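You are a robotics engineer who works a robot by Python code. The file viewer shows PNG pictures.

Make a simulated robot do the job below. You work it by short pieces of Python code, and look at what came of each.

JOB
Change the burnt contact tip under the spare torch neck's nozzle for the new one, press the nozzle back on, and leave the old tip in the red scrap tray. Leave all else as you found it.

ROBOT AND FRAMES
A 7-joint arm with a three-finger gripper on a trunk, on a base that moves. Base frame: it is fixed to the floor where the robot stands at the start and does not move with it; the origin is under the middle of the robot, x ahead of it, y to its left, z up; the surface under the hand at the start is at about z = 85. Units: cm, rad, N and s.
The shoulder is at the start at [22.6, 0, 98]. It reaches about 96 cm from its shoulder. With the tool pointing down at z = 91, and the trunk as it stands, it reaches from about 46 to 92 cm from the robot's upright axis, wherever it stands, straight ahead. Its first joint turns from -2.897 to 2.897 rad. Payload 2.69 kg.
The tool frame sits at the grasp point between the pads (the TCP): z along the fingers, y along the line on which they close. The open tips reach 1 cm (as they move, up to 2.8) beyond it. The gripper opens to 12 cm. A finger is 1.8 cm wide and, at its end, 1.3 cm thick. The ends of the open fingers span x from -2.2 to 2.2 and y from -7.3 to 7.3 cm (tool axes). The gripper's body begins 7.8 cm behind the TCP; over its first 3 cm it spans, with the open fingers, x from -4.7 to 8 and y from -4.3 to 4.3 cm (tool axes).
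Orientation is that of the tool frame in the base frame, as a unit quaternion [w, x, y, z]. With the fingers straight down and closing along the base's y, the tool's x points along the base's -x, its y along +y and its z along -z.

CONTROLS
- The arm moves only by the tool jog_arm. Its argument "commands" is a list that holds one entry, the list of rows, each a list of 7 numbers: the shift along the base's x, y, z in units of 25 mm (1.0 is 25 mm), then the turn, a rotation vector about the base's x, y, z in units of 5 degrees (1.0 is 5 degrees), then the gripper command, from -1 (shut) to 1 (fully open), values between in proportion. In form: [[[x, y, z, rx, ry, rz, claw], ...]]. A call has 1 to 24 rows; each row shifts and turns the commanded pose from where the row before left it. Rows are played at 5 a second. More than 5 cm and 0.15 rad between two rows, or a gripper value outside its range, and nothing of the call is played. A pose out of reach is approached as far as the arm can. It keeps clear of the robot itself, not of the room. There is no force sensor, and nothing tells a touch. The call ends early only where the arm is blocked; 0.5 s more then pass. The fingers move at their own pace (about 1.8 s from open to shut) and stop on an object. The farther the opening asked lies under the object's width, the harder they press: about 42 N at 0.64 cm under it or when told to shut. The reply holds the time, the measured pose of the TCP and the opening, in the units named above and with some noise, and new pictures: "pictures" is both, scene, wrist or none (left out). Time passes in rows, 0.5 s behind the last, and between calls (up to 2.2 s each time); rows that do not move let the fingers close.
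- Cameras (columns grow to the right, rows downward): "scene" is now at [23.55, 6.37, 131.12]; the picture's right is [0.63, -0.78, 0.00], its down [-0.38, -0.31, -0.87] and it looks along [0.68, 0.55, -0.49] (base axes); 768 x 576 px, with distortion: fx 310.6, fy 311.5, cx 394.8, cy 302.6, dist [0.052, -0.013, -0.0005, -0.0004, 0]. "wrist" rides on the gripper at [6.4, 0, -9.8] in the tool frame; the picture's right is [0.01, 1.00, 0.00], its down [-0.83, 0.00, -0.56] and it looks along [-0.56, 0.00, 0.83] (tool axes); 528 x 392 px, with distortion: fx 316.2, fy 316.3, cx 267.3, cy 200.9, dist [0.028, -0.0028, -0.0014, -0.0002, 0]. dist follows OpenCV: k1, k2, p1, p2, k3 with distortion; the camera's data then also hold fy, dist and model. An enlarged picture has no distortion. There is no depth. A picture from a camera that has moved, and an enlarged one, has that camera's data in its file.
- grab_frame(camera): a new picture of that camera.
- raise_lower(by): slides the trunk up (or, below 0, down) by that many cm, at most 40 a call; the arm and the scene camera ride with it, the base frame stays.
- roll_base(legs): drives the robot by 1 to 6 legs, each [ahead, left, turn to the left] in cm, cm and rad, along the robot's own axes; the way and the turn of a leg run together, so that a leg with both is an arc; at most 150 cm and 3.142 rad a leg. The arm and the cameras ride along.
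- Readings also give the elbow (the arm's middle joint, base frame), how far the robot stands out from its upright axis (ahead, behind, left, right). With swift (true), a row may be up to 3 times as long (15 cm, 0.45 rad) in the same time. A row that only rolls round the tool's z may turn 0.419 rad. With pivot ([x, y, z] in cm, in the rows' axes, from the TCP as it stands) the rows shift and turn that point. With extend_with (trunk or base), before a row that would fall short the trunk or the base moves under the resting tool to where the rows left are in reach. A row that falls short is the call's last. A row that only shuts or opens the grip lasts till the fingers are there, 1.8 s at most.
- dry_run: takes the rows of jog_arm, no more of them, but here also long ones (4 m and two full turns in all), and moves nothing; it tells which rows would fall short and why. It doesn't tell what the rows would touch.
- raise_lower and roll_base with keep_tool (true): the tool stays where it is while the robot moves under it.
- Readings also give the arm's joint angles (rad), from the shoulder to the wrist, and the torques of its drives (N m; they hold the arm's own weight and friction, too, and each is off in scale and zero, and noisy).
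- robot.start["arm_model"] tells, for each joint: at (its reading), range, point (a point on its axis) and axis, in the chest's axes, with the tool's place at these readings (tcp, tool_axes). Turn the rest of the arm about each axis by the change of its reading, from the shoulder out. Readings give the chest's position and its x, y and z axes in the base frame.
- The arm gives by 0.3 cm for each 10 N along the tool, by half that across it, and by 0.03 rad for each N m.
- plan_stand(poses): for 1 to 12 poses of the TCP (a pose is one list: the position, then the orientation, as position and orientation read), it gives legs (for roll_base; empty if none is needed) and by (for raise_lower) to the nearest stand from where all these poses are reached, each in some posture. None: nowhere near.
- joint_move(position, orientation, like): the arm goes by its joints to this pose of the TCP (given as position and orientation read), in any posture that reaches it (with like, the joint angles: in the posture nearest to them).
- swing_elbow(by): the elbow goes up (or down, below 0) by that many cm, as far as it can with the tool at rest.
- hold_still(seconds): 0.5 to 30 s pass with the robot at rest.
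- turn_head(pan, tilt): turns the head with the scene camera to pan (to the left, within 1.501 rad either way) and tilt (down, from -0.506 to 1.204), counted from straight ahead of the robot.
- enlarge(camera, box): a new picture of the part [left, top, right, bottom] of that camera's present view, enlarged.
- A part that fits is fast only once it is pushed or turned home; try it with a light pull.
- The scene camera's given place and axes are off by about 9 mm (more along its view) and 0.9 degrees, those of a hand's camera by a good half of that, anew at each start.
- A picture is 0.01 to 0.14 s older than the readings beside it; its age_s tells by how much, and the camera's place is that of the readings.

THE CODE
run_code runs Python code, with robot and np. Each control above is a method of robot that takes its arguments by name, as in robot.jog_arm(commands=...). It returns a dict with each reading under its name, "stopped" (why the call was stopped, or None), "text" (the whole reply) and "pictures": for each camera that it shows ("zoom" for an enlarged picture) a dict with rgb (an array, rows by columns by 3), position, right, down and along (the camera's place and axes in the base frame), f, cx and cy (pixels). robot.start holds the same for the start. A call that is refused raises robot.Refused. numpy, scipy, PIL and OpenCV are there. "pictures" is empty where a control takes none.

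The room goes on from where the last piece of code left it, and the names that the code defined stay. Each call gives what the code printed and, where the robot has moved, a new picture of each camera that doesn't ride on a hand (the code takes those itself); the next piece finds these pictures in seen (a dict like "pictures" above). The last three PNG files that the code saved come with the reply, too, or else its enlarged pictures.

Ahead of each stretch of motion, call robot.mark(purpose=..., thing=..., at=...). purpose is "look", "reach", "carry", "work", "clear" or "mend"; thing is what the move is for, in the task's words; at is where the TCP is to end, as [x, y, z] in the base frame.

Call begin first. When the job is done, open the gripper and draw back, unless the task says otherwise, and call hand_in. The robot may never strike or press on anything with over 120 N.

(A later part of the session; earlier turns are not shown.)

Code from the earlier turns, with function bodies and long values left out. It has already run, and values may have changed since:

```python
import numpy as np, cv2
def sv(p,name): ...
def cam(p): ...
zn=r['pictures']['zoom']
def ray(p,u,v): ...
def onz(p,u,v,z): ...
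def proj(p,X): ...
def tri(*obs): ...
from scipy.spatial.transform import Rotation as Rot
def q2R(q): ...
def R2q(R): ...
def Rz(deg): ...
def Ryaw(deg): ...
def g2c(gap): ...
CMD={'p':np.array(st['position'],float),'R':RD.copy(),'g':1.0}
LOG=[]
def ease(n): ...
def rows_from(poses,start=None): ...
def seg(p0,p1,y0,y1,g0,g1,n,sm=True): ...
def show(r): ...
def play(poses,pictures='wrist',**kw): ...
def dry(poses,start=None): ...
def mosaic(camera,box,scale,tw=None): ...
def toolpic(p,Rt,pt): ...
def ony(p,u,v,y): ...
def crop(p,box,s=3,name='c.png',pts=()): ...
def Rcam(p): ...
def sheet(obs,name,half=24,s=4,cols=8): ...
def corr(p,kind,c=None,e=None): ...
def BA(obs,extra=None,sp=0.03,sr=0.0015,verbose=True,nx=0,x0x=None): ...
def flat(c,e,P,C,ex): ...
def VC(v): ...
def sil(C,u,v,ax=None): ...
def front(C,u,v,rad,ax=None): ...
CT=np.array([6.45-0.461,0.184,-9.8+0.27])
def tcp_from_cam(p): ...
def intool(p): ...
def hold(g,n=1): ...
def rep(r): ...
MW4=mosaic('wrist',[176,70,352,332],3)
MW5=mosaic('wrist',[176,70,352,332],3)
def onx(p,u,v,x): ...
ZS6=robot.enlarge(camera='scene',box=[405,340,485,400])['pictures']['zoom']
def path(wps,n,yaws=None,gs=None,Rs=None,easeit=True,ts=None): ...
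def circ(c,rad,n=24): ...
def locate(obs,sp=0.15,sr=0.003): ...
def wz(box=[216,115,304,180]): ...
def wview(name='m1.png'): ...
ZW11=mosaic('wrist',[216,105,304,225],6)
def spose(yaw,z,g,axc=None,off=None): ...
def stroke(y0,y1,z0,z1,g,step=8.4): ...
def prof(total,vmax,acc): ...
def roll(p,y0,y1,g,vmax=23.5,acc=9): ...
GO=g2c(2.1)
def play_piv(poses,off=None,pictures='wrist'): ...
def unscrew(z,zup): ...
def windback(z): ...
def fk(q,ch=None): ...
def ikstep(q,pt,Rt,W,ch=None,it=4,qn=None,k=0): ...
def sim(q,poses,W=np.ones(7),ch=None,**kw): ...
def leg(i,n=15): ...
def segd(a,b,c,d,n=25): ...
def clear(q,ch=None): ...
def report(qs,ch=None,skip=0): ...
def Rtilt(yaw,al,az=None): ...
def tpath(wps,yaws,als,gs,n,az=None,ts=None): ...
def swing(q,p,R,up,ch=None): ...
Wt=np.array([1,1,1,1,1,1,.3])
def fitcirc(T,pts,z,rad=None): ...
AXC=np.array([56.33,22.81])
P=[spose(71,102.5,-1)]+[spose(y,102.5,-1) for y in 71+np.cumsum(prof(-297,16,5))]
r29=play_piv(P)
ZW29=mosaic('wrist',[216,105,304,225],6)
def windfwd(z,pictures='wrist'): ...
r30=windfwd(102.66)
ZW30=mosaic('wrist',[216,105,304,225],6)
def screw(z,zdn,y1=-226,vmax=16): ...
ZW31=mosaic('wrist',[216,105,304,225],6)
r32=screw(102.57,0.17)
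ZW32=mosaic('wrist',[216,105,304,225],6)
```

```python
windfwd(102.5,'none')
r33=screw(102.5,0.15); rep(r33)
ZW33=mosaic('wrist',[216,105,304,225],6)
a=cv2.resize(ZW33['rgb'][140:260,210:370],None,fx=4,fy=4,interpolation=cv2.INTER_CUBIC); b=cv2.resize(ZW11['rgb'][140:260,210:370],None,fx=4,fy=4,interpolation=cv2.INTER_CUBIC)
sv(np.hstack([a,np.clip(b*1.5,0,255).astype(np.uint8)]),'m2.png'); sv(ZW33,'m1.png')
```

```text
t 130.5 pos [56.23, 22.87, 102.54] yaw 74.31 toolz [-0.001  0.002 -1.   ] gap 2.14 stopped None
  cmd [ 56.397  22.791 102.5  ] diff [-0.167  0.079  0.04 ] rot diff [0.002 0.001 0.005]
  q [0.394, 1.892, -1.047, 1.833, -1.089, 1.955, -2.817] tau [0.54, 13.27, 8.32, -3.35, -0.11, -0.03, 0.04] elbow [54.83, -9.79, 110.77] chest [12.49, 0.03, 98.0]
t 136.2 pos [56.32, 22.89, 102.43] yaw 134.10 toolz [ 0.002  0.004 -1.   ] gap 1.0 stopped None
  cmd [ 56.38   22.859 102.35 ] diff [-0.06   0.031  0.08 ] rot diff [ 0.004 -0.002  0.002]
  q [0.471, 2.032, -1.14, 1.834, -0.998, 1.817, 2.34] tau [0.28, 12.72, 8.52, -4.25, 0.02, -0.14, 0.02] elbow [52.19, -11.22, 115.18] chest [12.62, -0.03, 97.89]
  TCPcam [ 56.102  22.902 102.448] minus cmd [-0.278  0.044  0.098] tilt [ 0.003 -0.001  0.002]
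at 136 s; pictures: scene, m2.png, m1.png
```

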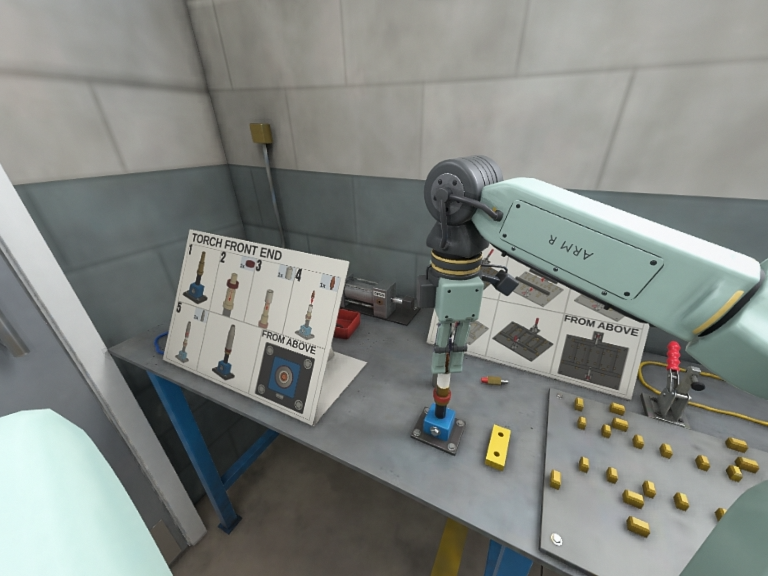

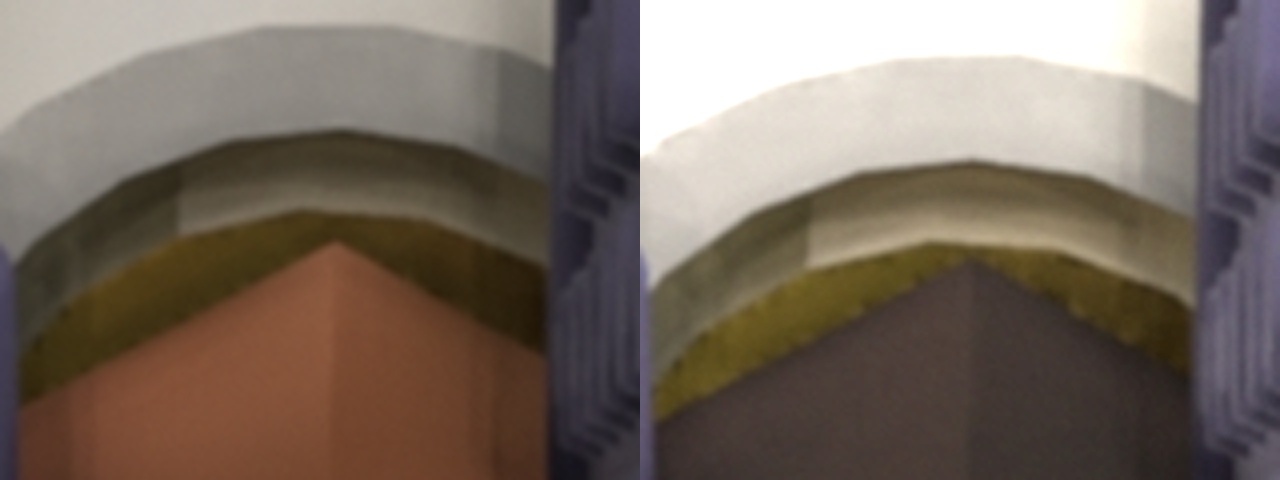

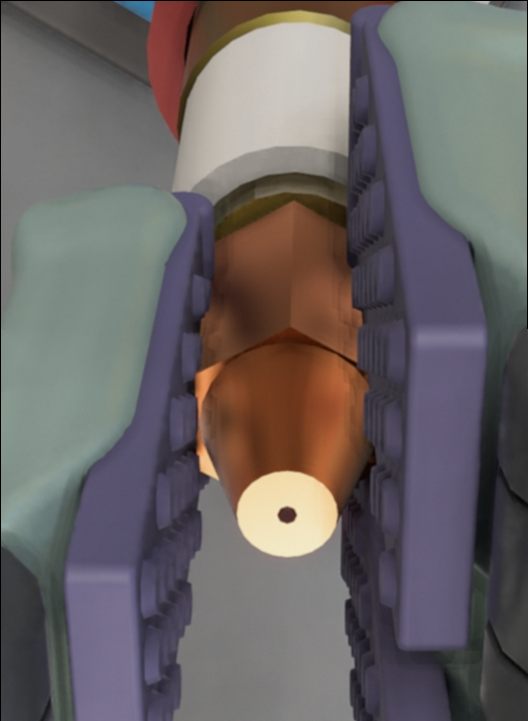

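```python
windfwd(102.42,'none')
r34=screw(102.42,0.1,y1=-96,vmax=13); rep(r34)
def gapview(name='m2.png'):
    Z=mosaic('wrist',[216,105,304,225],6)
    a=cv2.resize(Z['rgb'][140:260,210:370],None,fx=4,fy=4,interpolation=cv2.INTER_CUBIC)
    sv(np.hstack([a,np.clip(b*1.5,0,255).astype(np.uint8)]),name); sv(Z,'m1.png'); return Z
ZW34=gapview()
```

```text
t 140.3 pos [56.2, 22.83, 102.49] yaw 74.47 toolz [ 0.     0.003 -1.   ] gap 2.11 stopped None
  cmd [ 56.397  22.791 102.42 ] diff [-0.197  0.039  0.07 ] rot diff [ 0.003 -0.     0.008]
  q [0.396, 1.892, -1.047, 1.836, -1.089, 1.953, -2.819] tau [0.0, 13.13, 8.81, -3.62, -0.11, 0.1, -0.01] elbow [54.97, -10.09, 111.04] chest [12.62, -0.06, 97.93]
t 144.7 pos [56.18, 22.77, 102.47] yaw -96.08 toolz [-0.006 -0.003 -1.   ] gap 0.99 stopped None
  cmd [ 56.26   22.817 102.32 ] diff [-0.08  -0.047  0.15 ] rot diff [-0.003  0.006 -0.001]
  q [0.482, 2.054, -1.155, 1.833, -0.977, 1.799, 0.058] tau [0.75, 11.88, 7.3, -3.57, 0.04, 0.18, -0.03] elbow [51.81, -11.36, 115.98] chest [12.61, -0.06, 97.91]
  TCPcam [ 56.125  22.81  102.399] minus cmd [-0.136 -0.007  0.079] tilt [-0.004  0.002  0.002]
at 145 s; pictures: scene, m2.png, m1.png
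```

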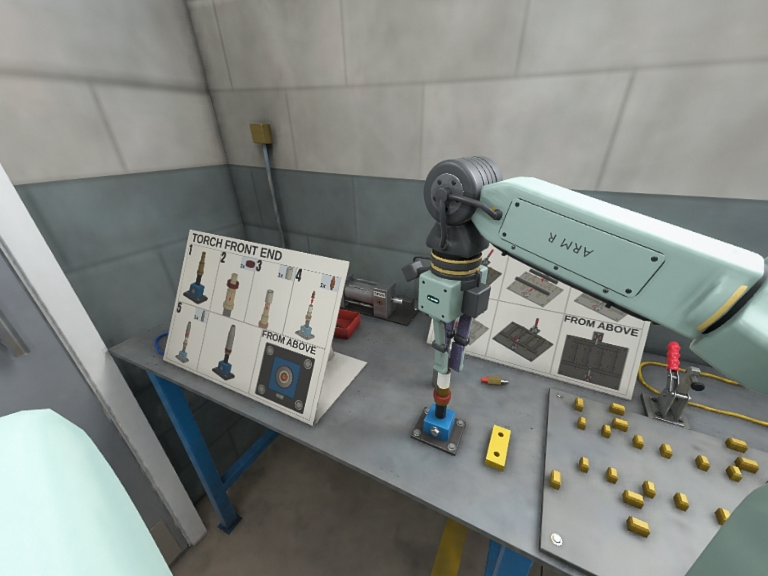

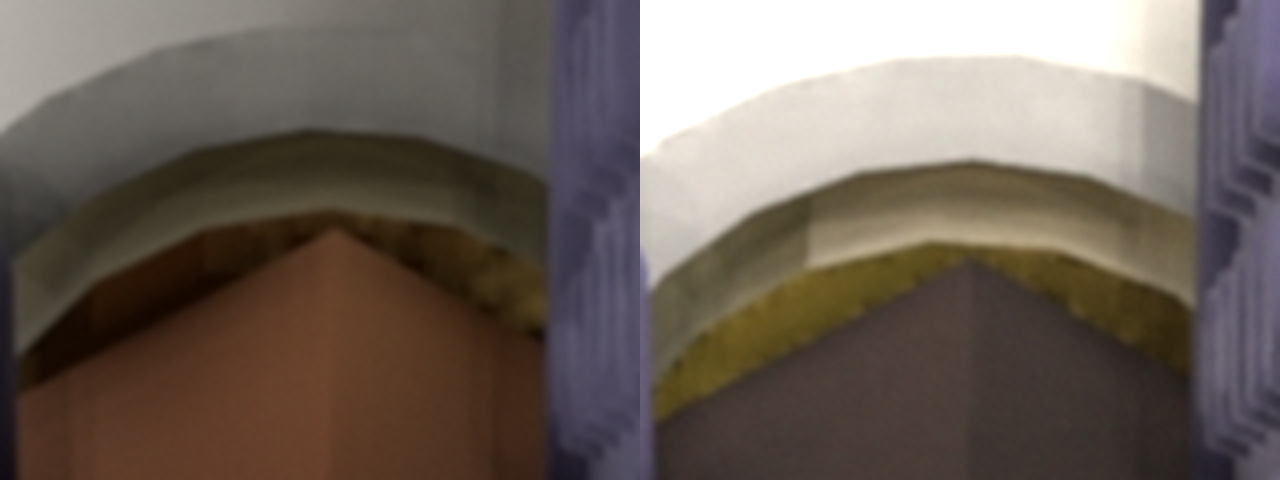

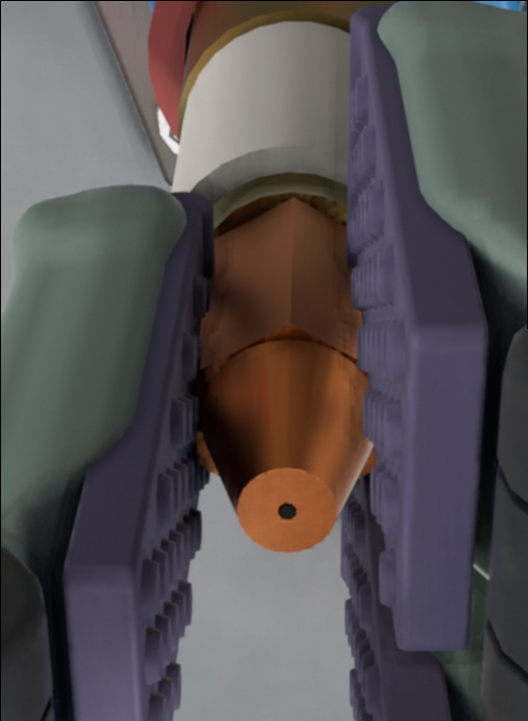

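```python
YAW=-96
def step(d,n=3):
    global YAW
    P=[spose(YAW-d*k/n,102.32,-1) for k in range(1,n+1)]; YAW-=d
    rows=rows_from(P); r=robot.jog_arm(commands=[rows],pictures='none')
    CMD['p']=np.array(P[-1][0]);CMD['R']=P[-1][1];LOG.append((dict(CMD),r))
    R=q2R(r['orientation']); print(YAW,'lag',round(float(np.degrees(Rot.from_matrix(R@CMD['R'].T).as_rotvec()[2])),2),'gap',r['finger_gap'],'tau',r['joint torques'],r['position'],r['stopped']); return r
for d in (24,22,20,15,15,15):
    r=step(d)
    if abs(r['joint torques'][6])>0.13 or r['finger_gap']>1.08 or r['stopped']: break
ZW35=gapview()
```

```text
-120 lag 0.16 gap 0.99 tau [0.45, 12.39, 7.79, -5.15, -0.42, -0.18, -0.03] [56.2, 22.81, 102.46] None
-142 lag 0.07 gap 0.99 tau [1.03, 12.68, 8.34, -5.42, -0.33, 0.33, 0.01] [56.22, 22.82, 102.45] None
-162 lag 0.06 gap 0.99 tau [1.54, 12.45, 7.78, -4.42, -0.39, 0.53, 0.04] [56.29, 22.86, 102.27] None
-177 lag 0.78 gap 1.08 tau [1.17, 11.68, 8.29, -3.82, 0.42, 0.54, 0.4] [56.32, 22.88, 102.27] None
at 149 s; pictures: scene, m2.png, m1.png
```

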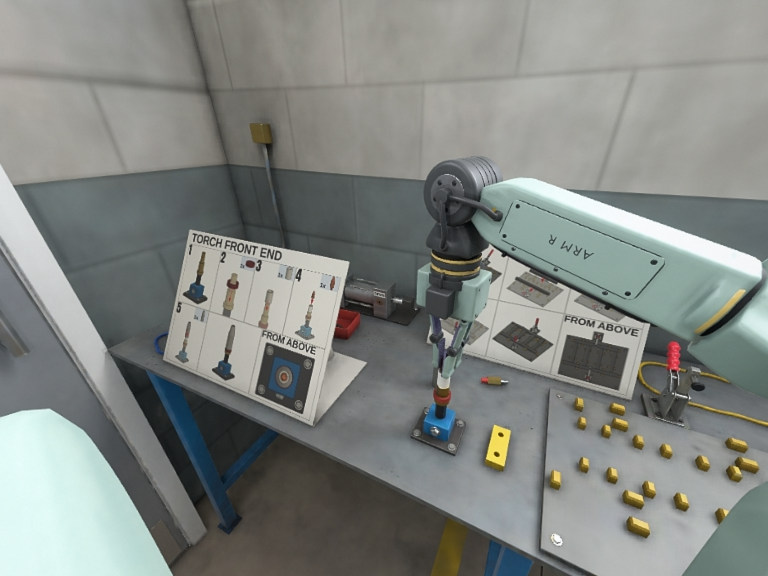

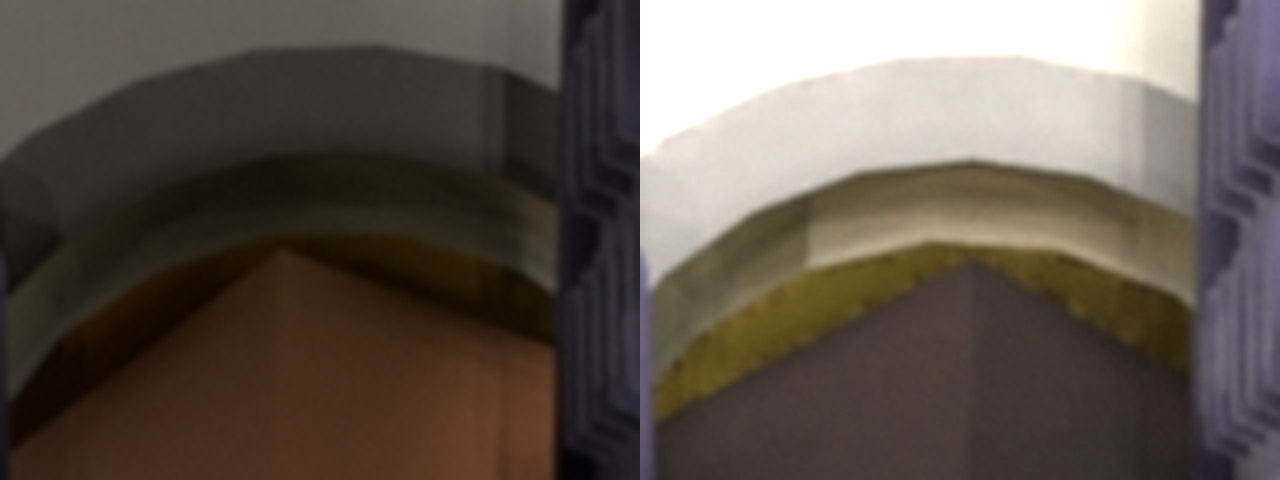

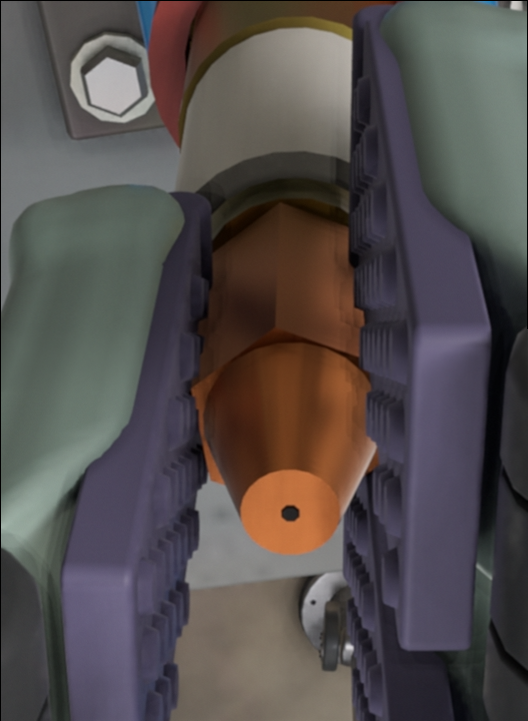

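```python
robot.mark(purpose='clear',thing='new contact tip',at=[56.15,22.88,106])
pc=CMD['p'].copy(); g=g2c(2.6)
P=hold(g,1)+[(np.array([pc[0],pc[1],z]),Ryaw(-177),g) for z in (102.7,103.5,104.6,105.8)]
P2=path([P[-1][0],[58.5,24.3,107.0],[62.5,26.8,106.2],[65.2,28.5,102],[66.0,28.96,96.5],[66.0,28.96,90.45]],18,[-177]*6,[g,g2c(3.2),g2c(4),g2c(4.6),g2c(4.6),g2c(4.2)])
for p in P2: print(p[0],np.linalg.norm(p[0][:2]-AXC).round(1))
report(sim(np.array(r['joint angles']),P+P2,Wt),None,9)
r36=play(P,pictures='none')
ZS36=robot.enlarge(camera='scene',box=[405,340,485,400])['pictures']['zoom']; sv(np.hstack([ZS36['rgb'][:,200:560],ZS6['rgb'][:,200:560]]),'m3.png')
```

```text
[ 56.825  23.211 106.222] 0.6
[ 57.517  23.665 106.703] 1.5
[ 58.395  24.233 106.996] 2.5
[ 59.501  24.934 106.938] 3.8
[ 60.818  25.754 106.716] 5.4
[ 62.121  26.563 106.348] 6.9
[ 63.216  27.252 105.685] 8.2
[ 64.243  27.904 104.295] 9.4
[ 65.021  28.392 102.593] 10.3
[ 65.445  28.643 100.971] 10.8
[65.768 28.828 99.257] 11.2
[65.962 28.939 97.548] 11.4
[66.    28.96  95.959] 11.5
[66.   28.96 94.5 ] 11.5
[66.    28.96  93.188] 11.5
[66.    28.96  92.054] 11.5
[66.    28.96  91.131] 11.5
[66.   28.96 90.45] 11.5
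   [(('fing', 'noz'), np.float64(-2.6), 18), (('hand', 'noz'), np.float64(-0.4), 22), (('fing', 'torch'), np.float64(4.2), 9), (('hand', 'torch'), np.float64(6.0), 21), (('cam', 'noz'), np.float64(8.2), 22), (('fore', 'torch'), np.float64(10.5), 22)]
   qend [ 0.27   1.902 -1.469  1.629 -1.233  1.647  1.337] elbow [ 56.261  -5.659 110.068] qmin [ 0.246  1.902 -1.469  1.463 -1.233  1.647  1.284] qmax [ 0.476  2.11  -1.114  1.836 -0.954  1.881  1.481]
t 150.3 pos [56.04, 22.94, 105.81] yaw -176.91 toolz [-0.008 -0.    -1.   ] gap 2.54 stopped None
  cmd [ 56.326  22.88  105.8  ] diff [-0.286  0.06   0.01 ] rot diff [-0.     0.008  0.002]
  q [0.461, 2.086, -1.115, 1.756, -0.946, 1.861, 1.459] tau [0.06, 12.09, 7.92, -4.38, -0.03, 0.07, -0.05] elbow [51.34, -11.13, 116.99] chest [12.6, -0.02, 97.88]
at 150 s; pictures: scene, m3.png
```

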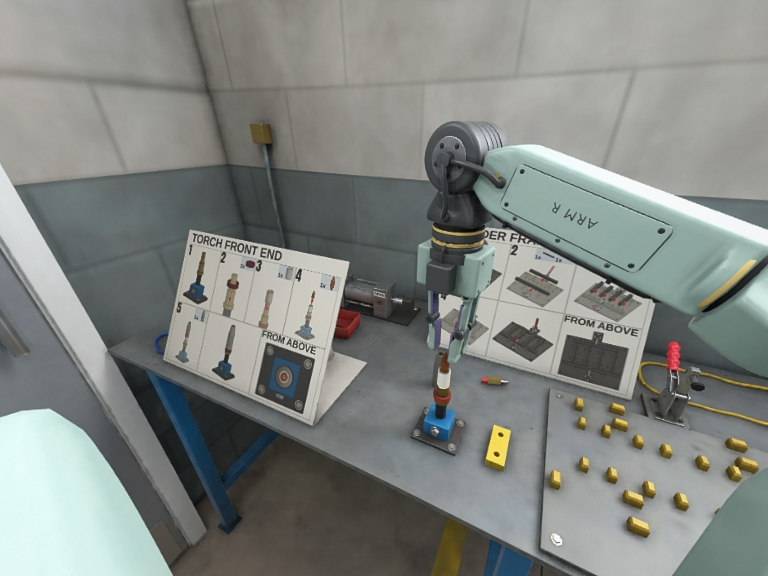

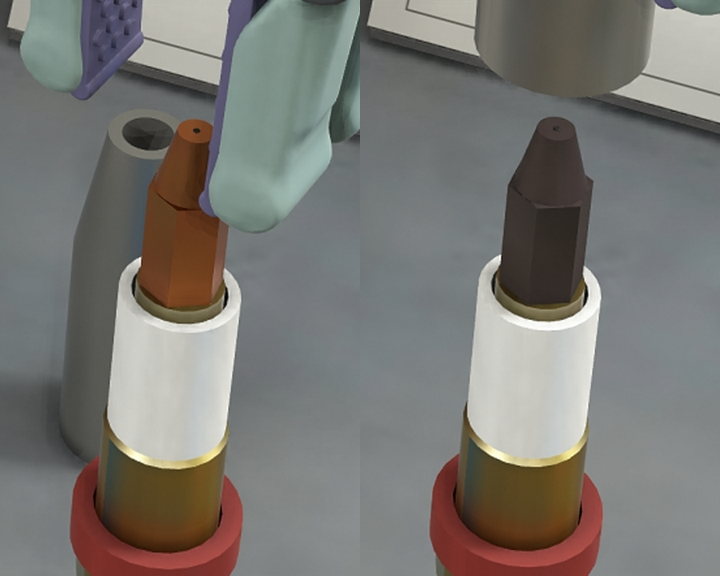

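```python
robot.mark(purpose='reach',thing='nozzle',at=[65.85,28.85,90.45])
r37=play(P2); rep(r37)
MW37=mosaic('wrist',[176,70,352,332],3); sv(np.hstack([MW37['rgb'],MW5['rgb']]),'m1.png')
```

```text
t 154.4 pos [65.86, 28.88, 90.72] yaw -176.91 toolz [-0.008 -0.    -1.   ] gap 4.22 stopped None
  cmd [66.   28.96 90.45] diff [-0.14 -0.08  0.27] rot diff [-0.     0.008  0.002]
  q [0.271, 1.89, -1.452, 1.625, -1.236, 1.667, 1.335] tau [0.6, 15.99, 9.59, -2.45, -0.13, 0.0, -0.06] elbow [56.47, -5.66, 109.38] chest [12.6, -0.02, 97.83]
  TCPcam [65.768 28.826 90.689] minus cmd [-0.232 -0.134  0.239] tilt [-0.     0.009  0.005]
at 154 s; pictures: scene, m1.png
```

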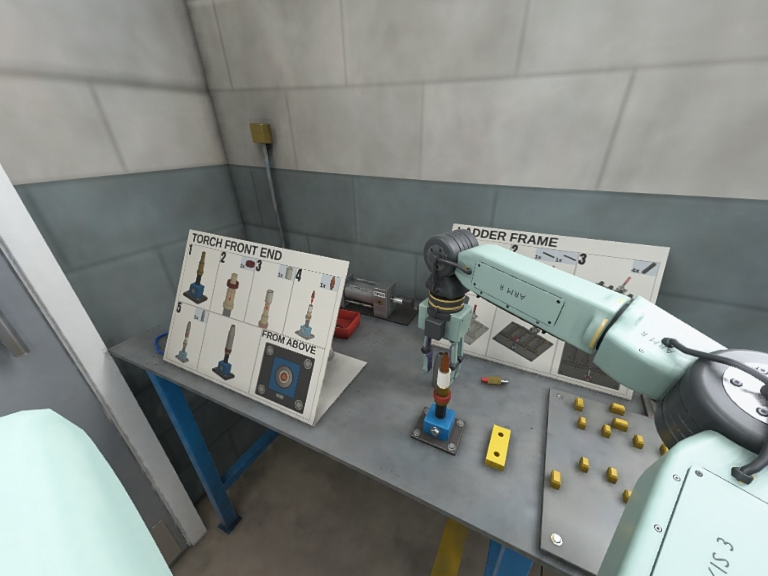

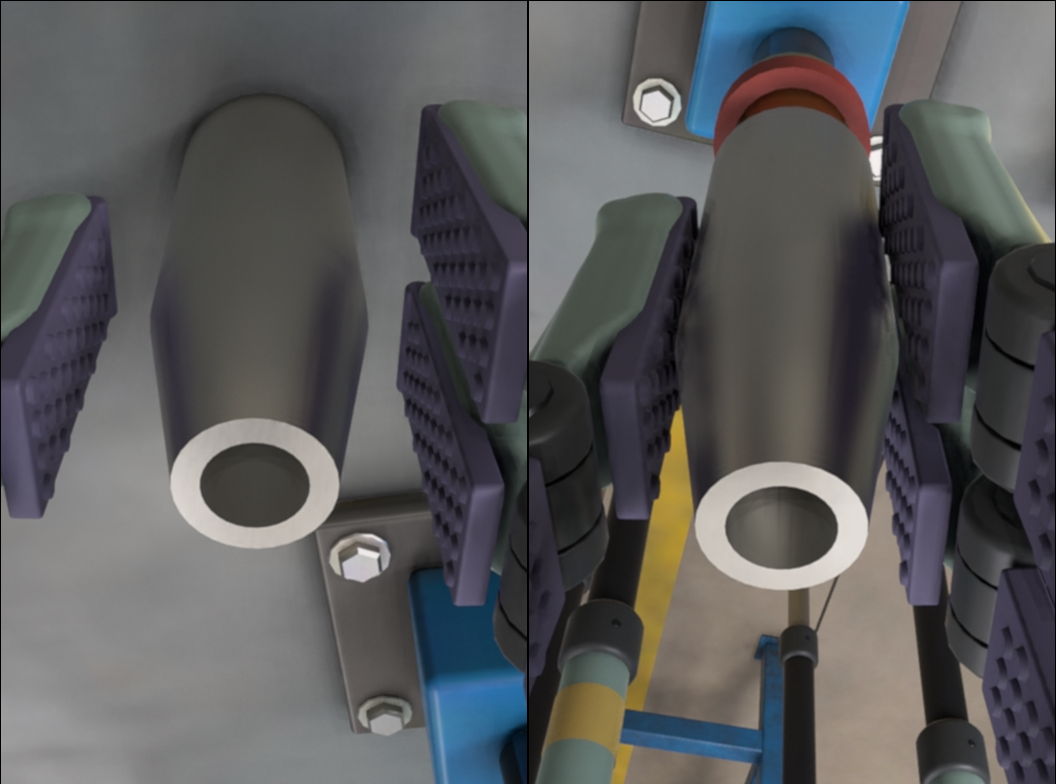

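```python
T=intool(MW37)
def ringpos(T,ul,ur,v,dia):
    depth=dia*T['f']/(ur-ul); o,d=ray(T,(ul+ur)/2,v); return o+d*depth/(d@T['along'])
T5=intool(MW5); X5=onx(T5,253.5,528,0); dia=(X5-CT)@T5['along']*(340-167.5)/T5['f']; print(dia)
X=ringpos(T,171,339.5,485.5,dia); print('top in tool',X)
print('bottom front',onz(T,263,94,X[2]+8.18), 'ref',onz(T5,263,107,X5[2]+8.18))
sh=CMD['R']@(X-np.array([0.0,0.02,-3.0])); print(sh)
```

```text
1.6097227441325397
top in tool [ 0.195  0.024 -2.484]
bottom front [1.51  0.019 5.696] ref [1.42  0.023 5.312]
[ 0.195  0.006 -0.516]
at 154 s; pictures: none, as the robot has not moved
```

```python
p1=CMD['p']+np.array([0.14,0.0,-0.5])
P=[(CMD['p']+(p1-CMD['p'])*k,Ryaw(-177),g2c(gp)) for k,gp in ((0.5,3.8),(1,3.3))]+[(p1,Ryaw(-177),g2c(3.3)),(p1,Ryaw(-177),-1)]
r38=play(P); rep(r38)
MW38=mosaic('wrist',[176,70,352,332],3); sv(np.hstack([MW38['rgb'],MW5['rgb']]),'m1.png')
```

```text
t 155.7 pos [66.07, 28.88, 90.1] yaw -176.91 toolz [-0.004  0.002 -1.   ] gap 2.62 stopped None
  cmd [66.14 28.96 89.95] diff [-0.07 -0.08  0.15] rot diff [0.002 0.004 0.002]
  q [0.269, 1.885, -1.459, 1.627, -1.246, 1.658, 1.335] tau [0.39, 16.11, 9.8, -2.22, -0.01, -0.01, 0.01] elbow [56.59, -5.75, 109.24] chest [12.61, -0.02, 97.83]
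  TCPcam [65.824 28.915 90.136] minus cmd [-0.316 -0.045  0.186] tilt [0.001 0.004 0.001]
at 156 s; pictures: scene, m1.png
```

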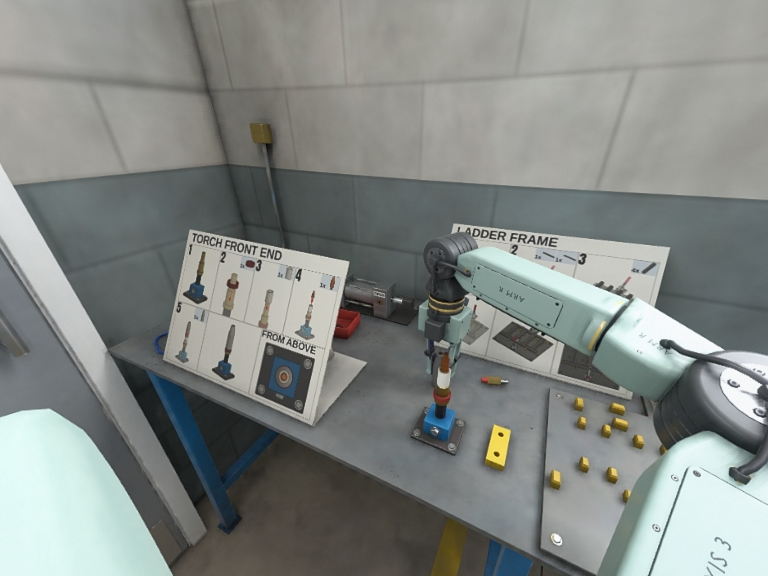

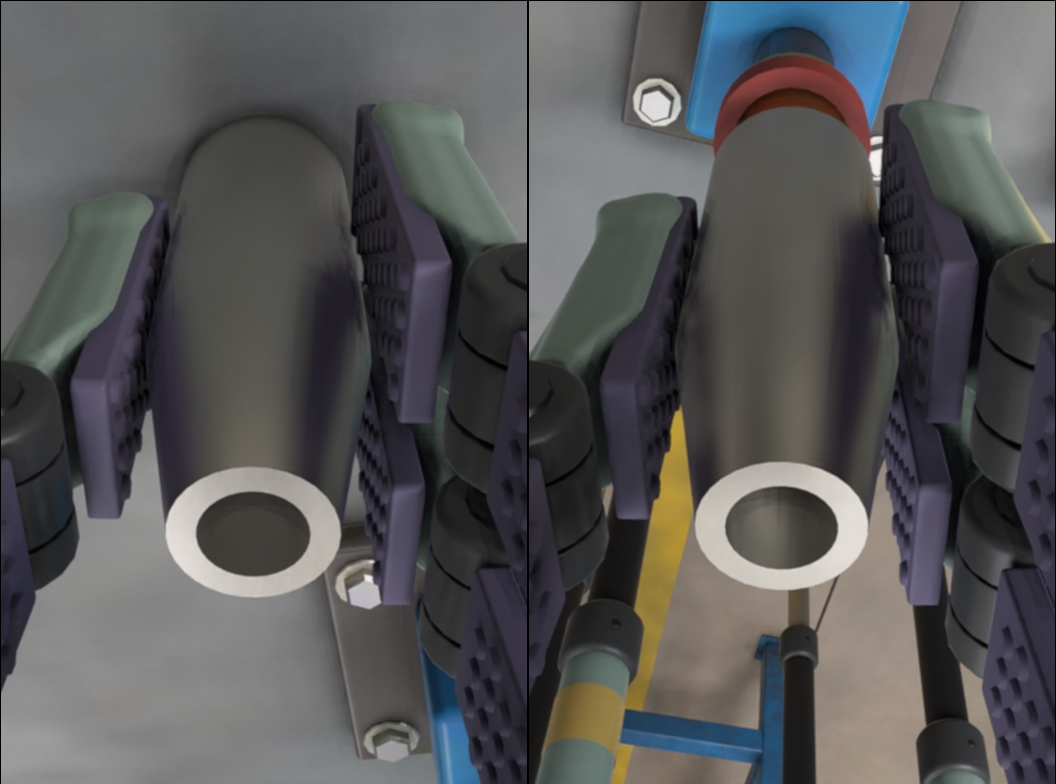

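```python
robot.mark(purpose='carry',thing='nozzle',at=[56.15,22.88,99.5])
pc=CMD['p'].copy()
P=path([pc,[66.1,28.95,97],[64.6,28.05,105],[60.3,25.3,109.1],[56.33,22.87,108.5]],19,[-177,-175,-167,-158,-153],[-1]*5)
for p in P: print(p[0],np.linalg.norm(p[0][:2]-AXC).round(1))
d=robot.dry_run(commands=[rows_from(P)]); print(d['text'])
if d['text'].startswith('every row'):
    r39=play(P); rep(r39)
    MW39=mosaic('wrist',[176,0,352,262],3); sv(MW39,'m1.png')
    ZS39=robot.enlarge(camera='scene',box=[405,325,495,405])['pictures']['zoom']; sv(ZS39,'m2.png')
```

```text
[66.14  28.96  90.641] 11.6
[66.138 28.959 91.569] 11.6
[66.134 28.958 92.704] 11.6
[66.126 28.957 94.015] 11.6
[66.115 28.954 95.472] 11.6
[66.099 28.95  97.047] 11.5
[66.    28.895 98.769] 11.4
[ 65.753  28.748 100.608] 11.1
[ 65.379  28.523 102.436] 10.7
[ 64.912  28.24  104.113] 10.2
[ 64.348  27.894 105.555] 9.5
[ 63.386  27.277 107.025] 8.4
[ 62.167  26.49  108.27 ] 6.9
[ 60.923  25.693 108.992] 5.4
[ 59.807  24.993 109.098] 4.1
[ 58.749  24.34  109.056] 2.9
[ 57.78   23.748 108.929] 1.7
[ 56.957  23.249 108.726] 0.8
[ 56.33  22.87 108.5 ] 0.1
every row is in reach
t 160.1 pos [56.26, 22.82, 108.49] yaw -152.82 toolz [-0.006  0.001 -1.   ] gap 2.62 stopped None
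  cmd [ 56.33  22.87 108.5 ] diff [-0.07 -0.05 -0.01] rot diff [0.001 0.006 0.003]
  q [0.41, 2.056, -1.045, 1.691, -0.972, 1.965, 1.061] tau [-0.1, 13.21, 8.47, -4.0, -0.03, 0.09, -0.02] elbow [52.12, -9.41, 116.28] chest [12.61, -0.01, 97.87]
  TCPcam [ 55.991  22.895 108.504] minus cmd [-0.339  0.025  0.004] tilt [-0.001  0.005  0.007]
at 160 s; pictures: scene, m1.png, m2.png
```

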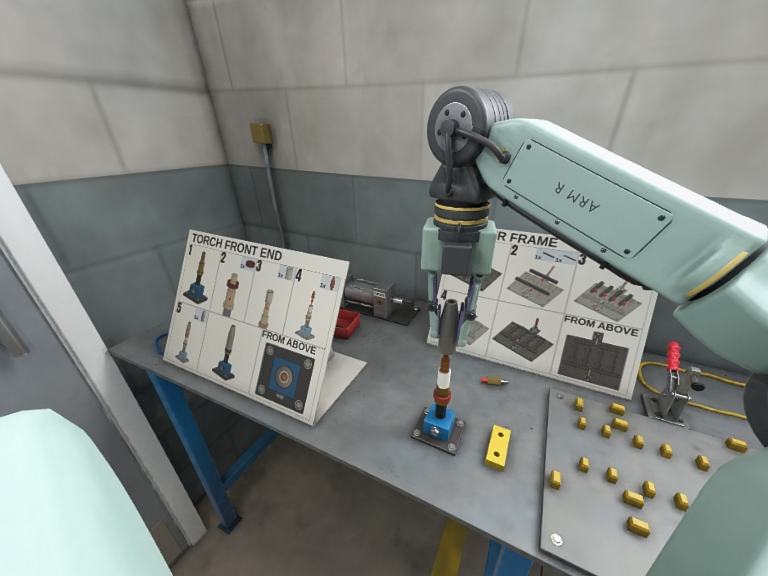

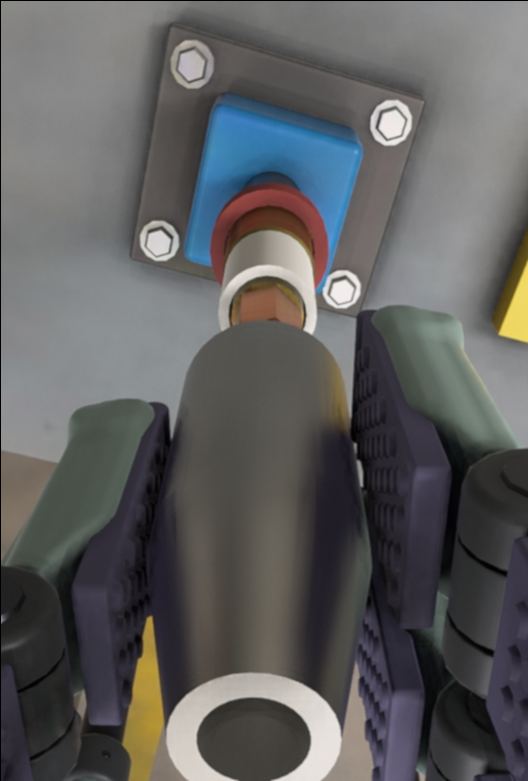

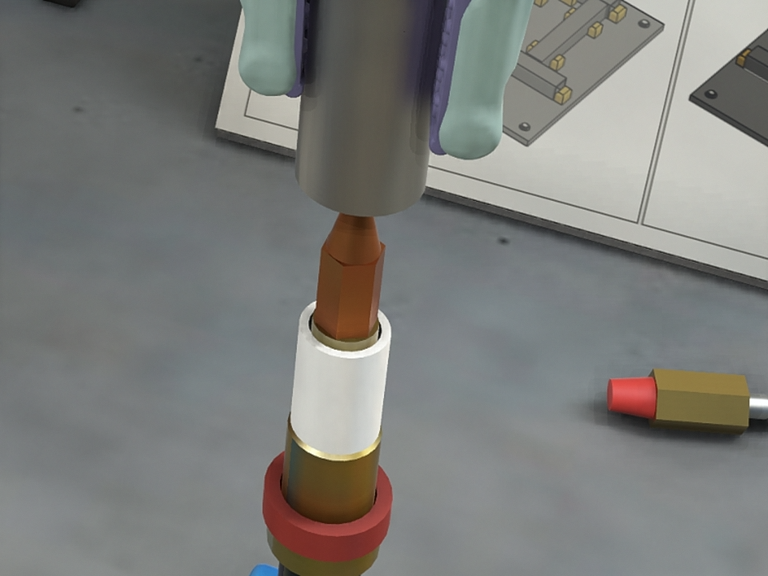

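```python
t39,R39,e39=locate([(MW39,'tb3',192,64),(MW39,'tb4',391,122),(MW39,'tb2',159.5,241),(MW39,'tb1',342,289)])
T=intool(MW39); top=ringpos(T,166.5,341.5,740,dia); print('top',top,'bottom front',onz(T,263,321,top[2]+8.18))
print('axis in tool at bottom level',R39.T@(np.array([56.155,22.877,103.3])-t39))
C=corr(ZS39,'s'); print(sil(C,296,160),sil(C,427,178),'sleeve',sil(C,299,320),sil(C,391,328))
print(tri((C,358,216),(corr(MW39,'w',e=e39),263,321)))
# reference while the nozzle was still guided by the neck
t5_,R5_,_=locate([(MW5,'tb2',129,102),(MW5,np.array([56.1,22.9,104.375]),253.5,528)])
```

```text
locate: TCP [ 56.053  22.909 108.491] minus cmd [-0.277  0.039 -0.009] tilt [-0.001  0.004  0.005] e [ 0.057  0.004 -0.007 -0.    -0.001 -0.002] res [-0.1  0.4  0.7  0.4 -0.4 -0.8 -0.3 -0.1]
top [ 0.035  0.016 -2.99 ] bottom front [1.328 0.018 5.19 ]
axis in tool at bottom level [0.098 0.081 5.191]
(-1.326, 103.384) (1.35, 103.351) sleeve (-0.968, 99.107) (0.985, 99.241)
(array([ 56.746,  23.202, 101.571]), [0.066, 0.066])
locate: TCP [ 56.105  22.907 101.531] minus cmd [-0.225  0.037 -6.969] tilt [-0.005  0.003  0.004] e [ 0.017 -0.016 -0.     0.002  0.001 -0.   ] res [-0.2  0.1  0.1 -0. ]
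at 160 s; pictures: none, as the robot has not moved
```

```python
r40=play(seg(CMD['p'],[56.38,22.87,104.75],-153,-153,-1,-1,7)); rep(r40)
MW40=mosaic('wrist',[176,0,352,262],3); sv(MW40,'m1.png')
ZW40=robot.enlarge(camera='wrist',box=[216,70,304,135])['pictures']['zoom']; sv(ZW40,'m3.png')
ZS40=robot.enlarge(camera='scene',box=[405,345,485,405])['pictures']['zoom']; sv(ZS40,'m2.png')
```

```text
t 161.8 pos [56.37, 22.86, 104.75] yaw -152.82 toolz [-0.001 -0.002 -1.   ] gap 2.62 stopped None
  cmd [ 56.38  22.87 104.75] diff [-0.01 -0.01  0.  ] rot diff [-0.002  0.001  0.003]
  q [0.429, 2.011, -1.084, 1.777, -1.007, 1.906, 1.082] tau [0.32, 12.51, 8.76, -3.91, -0.07, 0.02, 0.01] elbow [52.96, -10.56, 114.61] chest [12.62, -0.02, 97.87]
  TCPcam [ 56.113  22.929 104.795] minus cmd [-0.267  0.059  0.045] tilt [-0.002  0.003  0.004]
at 162 s; pictures: scene, m1.png, m3.png, m2.png
```

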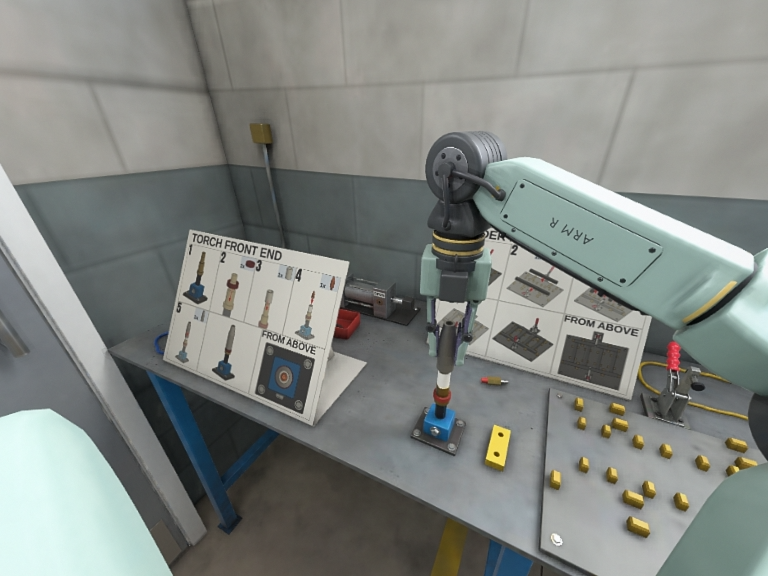

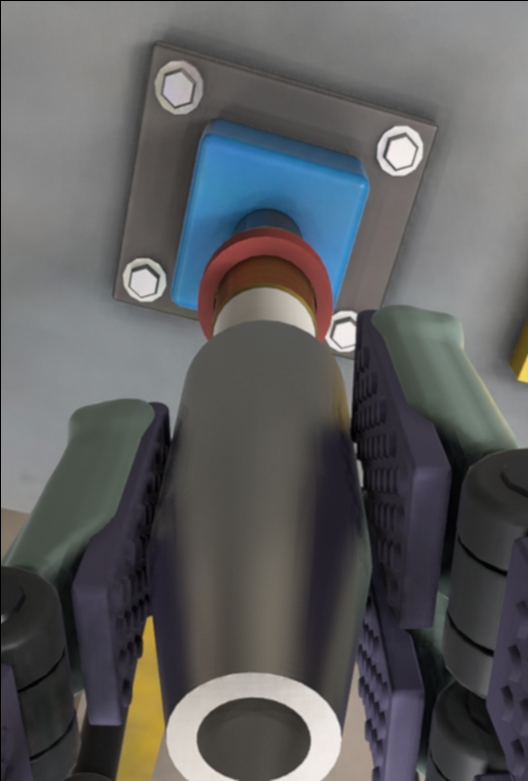

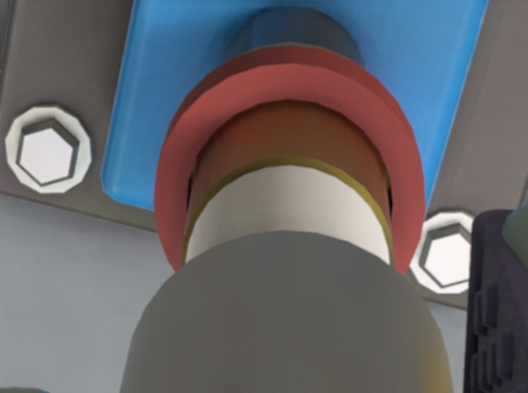

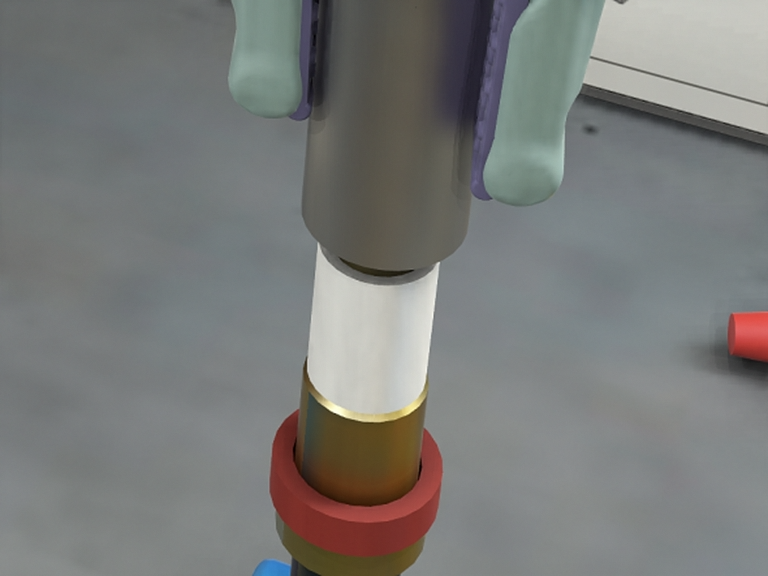

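```python
t40,R40,e40=locate([(MW40,'tb3',178.5,87.5),(MW40,'tb4',400.5,150.5),(MW40,'tb2',144,279.5)])
print('axis in tool at bottom level',R40.T@(np.array([56.155,22.877,99.6])-t40))
Tz=intool(ZW40)
zs=t40[2]
print('nozzle',fitcirc(Tz,[(135,330),(163,284),(200,253),(250,233),(290,230),(340,239),(390,266),(425,302),(445,345)],5.19,1.335))
print('brass shoulder',fitcirc(Tz,[(184,240),(198,207),(225,177),(260,159),(290,156),(325,162),(360,185),(382,212),(391,240)],zs-96.2,1.02))
C=corr(ZS40,'s'); print('noz',sil(C,303,200),sil(C,469,222),front(C,380,271,1.335),'sleeve',sil(C,316,262),sil(C,437,280))
```

```text
locate: TCP [ 56.253  22.954 104.853] minus cmd [-0.127  0.084  0.103] tilt [-0.002  0.002  0.003] e [ 0.128  0.023  0.065  0.    -0.001 -0.   ] res [-0.1 -0.2  0.2  0.1 -0.   0.1]
axis in tool at bottom level [-0.109  0.017  5.254]
nozzle (array([0.012, 0.031, 0.5  ]), array([-0.006, -0.002,  0.003,  0.007,  0.001, -0.003, -0.006,  0.001,
        0.   ]))
brass shoulder (array([-0.062,  0.006,  0.5  ]), array([ 0.008, -0.006, -0.005,  0.004, -0.001,  0.005, -0.005,  0.006,
       -0.003]))
noz (-1.265, 99.79) (1.38, 99.813) [54.991 22.217 99.677] sleeve (-0.969, 98.513) (0.989, 98.494)
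at 162 s; pictures: none, as the robot has not moved
```

```python
P=[(np.array([56.31,22.865,z]),Ryaw(-153),-1) for z in (104.6,104.4,104.15,103.9,103.65)]
r41=play(P); t,_=rep(r41)
lag=(r41['position'][2]+t[2])/2-CMD['p'][2]; print('lag',lag)
if lag<0.25 and r41['joint torques'][1]>10.5:
    r42=play(seg(CMD['p'],[56.31,22.865,100.9],-153,-153,-1,-1,8,sm=False)); rep(r42)
MW42=mosaic('wrist',[176,70,352,332],3); sv(np.hstack([MW42['rgb'],MW38['rgb']]),'m1.png')
ZS42=robot.enlarge(camera='scene',box=[405,345,485,415])['pictures']['zoom']; sv(ZS42,'m2.png')
```

```text
t 163.2 pos [56.18, 22.85, 103.73] yaw -152.93 toolz [-0.001 -0.002 -1.   ] gap 2.62 stopped None
  cmd [ 56.31   22.865 103.65 ] diff [-0.13  -0.015  0.08 ] rot diff [-0.002  0.001  0.001]
  q [0.436, 1.998, -1.094, 1.805, -1.016, 1.887, 1.093] tau [0.04, 13.4, 8.44, -3.97, -0.03, 0.03, 0.01] elbow [53.04, -10.95, 114.39] chest [12.61, -0.02, 97.87]
  TCPcam [ 56.138  22.827 103.75 ] minus cmd [-0.172 -0.038  0.1  ] tilt [-0.003  0.002  0.001]
lag 0.0900003687541755
t 165.1 pos [56.12, 22.81, 100.94] yaw -152.93 toolz [ 0.    -0.002 -1.   ] gap 2.62 stopped None
  cmd [ 56.31   22.865 100.9  ] diff [-0.19  -0.055  0.04 ] rot diff [-0.002 -0.     0.001]
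  q [0.45, 1.965, -1.127, 1.864, -1.045, 1.845, 1.107] tau [-0.32, 12.67, 8.95, -3.76, 0.19, -0.09, -0.06] elbow [53.29, -11.15, 113.22] chest [12.62, -0.02, 97.87]
  TCPcam [ 56.075  22.925 101.051] minus cmd [-0.235  0.06   0.151] tilt [-0.003  0.     0.001]
at 165 s; pictures: scene, m1.png, m2.png
```

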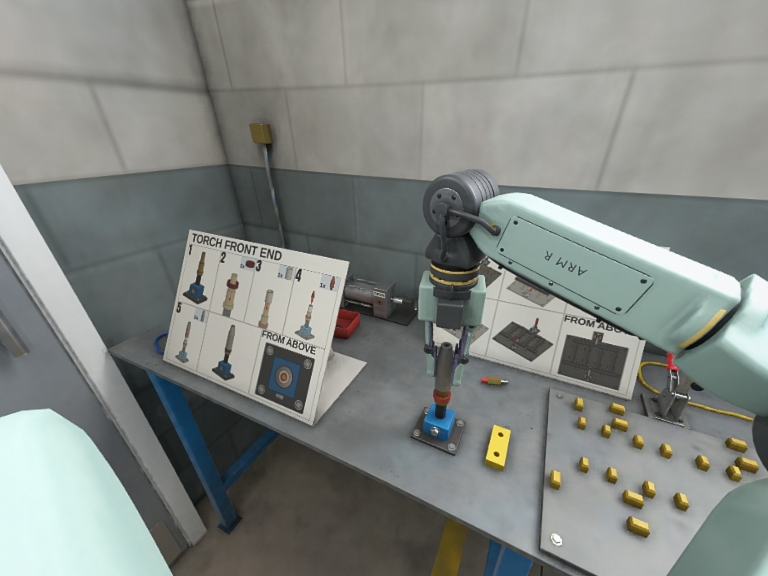

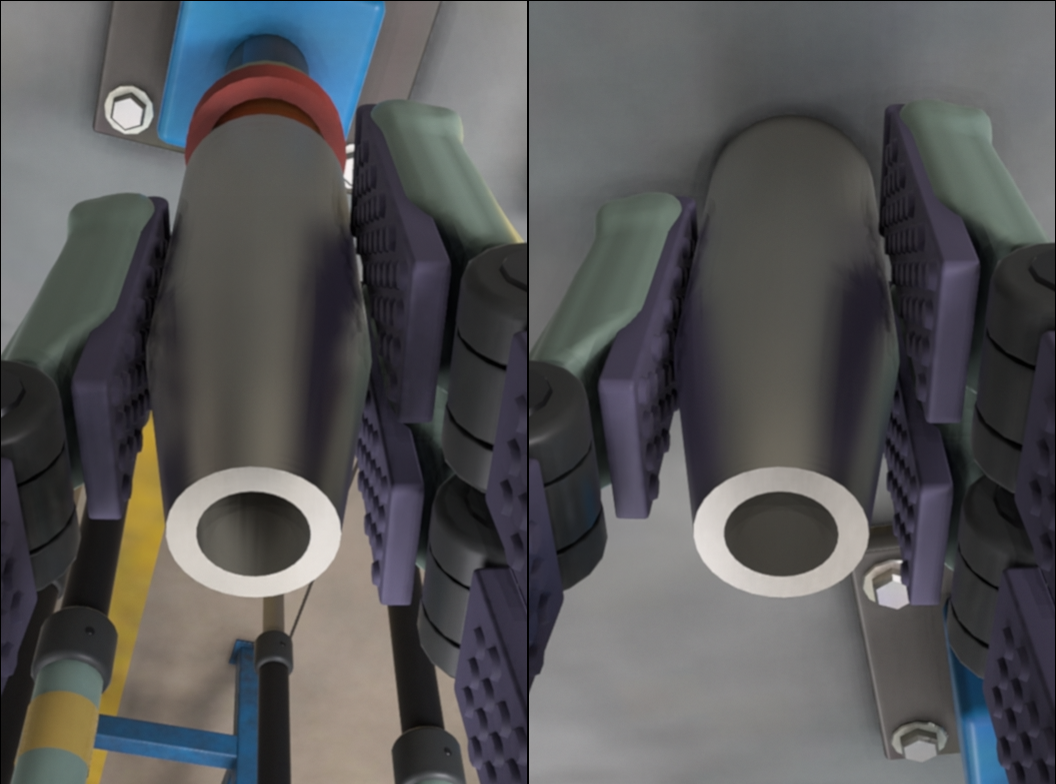

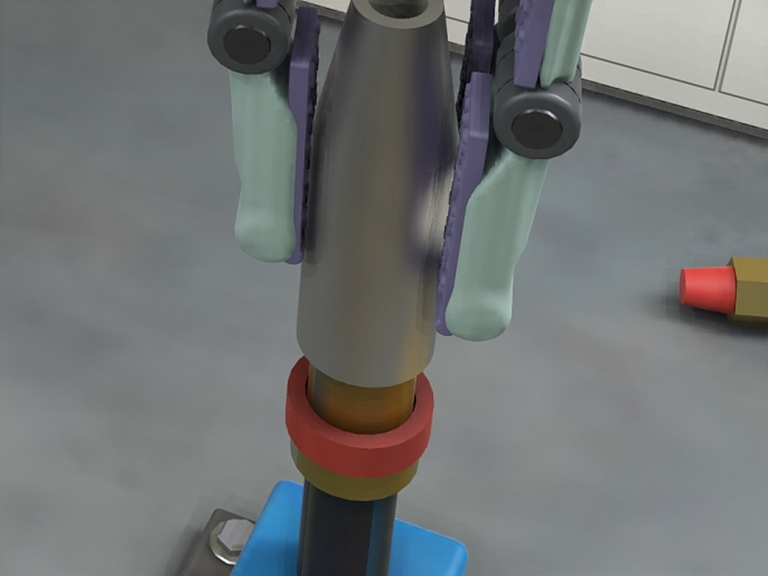

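```python
robot.mark(purpose='work',thing='nozzle',at=[56.15,22.88,99.4])
r43=play(seg(CMD['p'],[56.32,22.865,98.7],-153,-153,-1,-1,8,sm=False)); rep(r43)
def nozview(r):
    M=mosaic('wrist',[176,70,352,332],3); sv(np.hstack([M['rgb'],MW4['rgb']]),'m1.png')
    Z=robot.enlarge(camera='scene',box=[400,345,490,425])['pictures']['zoom']; sv(np.hstack([Z['rgb'][:,220:520],zn['rgb'][:,220:520]]),'m2.png'); return M,Z
MW43,ZS43=nozview(r43)
```

```text
t 166.9 pos [56.28, 22.91, 99.45] yaw -152.82 toolz [ 0.001  0.002 -1.   ] gap 2.62 stopped None
  cmd [56.32  22.865 98.7  ] diff [-0.04   0.045  0.75 ] rot diff [ 0.002 -0.001  0.003]
  q [0.457, 1.944, -1.148, 1.895, -1.068, 1.817, 1.11] tau [0.66, 9.23, 3.65, -1.04, 0.0, 0.15, -0.08] elbow [53.72, -11.29, 112.77] chest [12.48, -0.02, 98.17]
  TCPcam [56.038 22.777 99.501] minus cmd [-0.282 -0.088  0.801] tilt [-0.    -0.002  0.002]
at 167 s; pictures: scene, m1.png, m2.png
```

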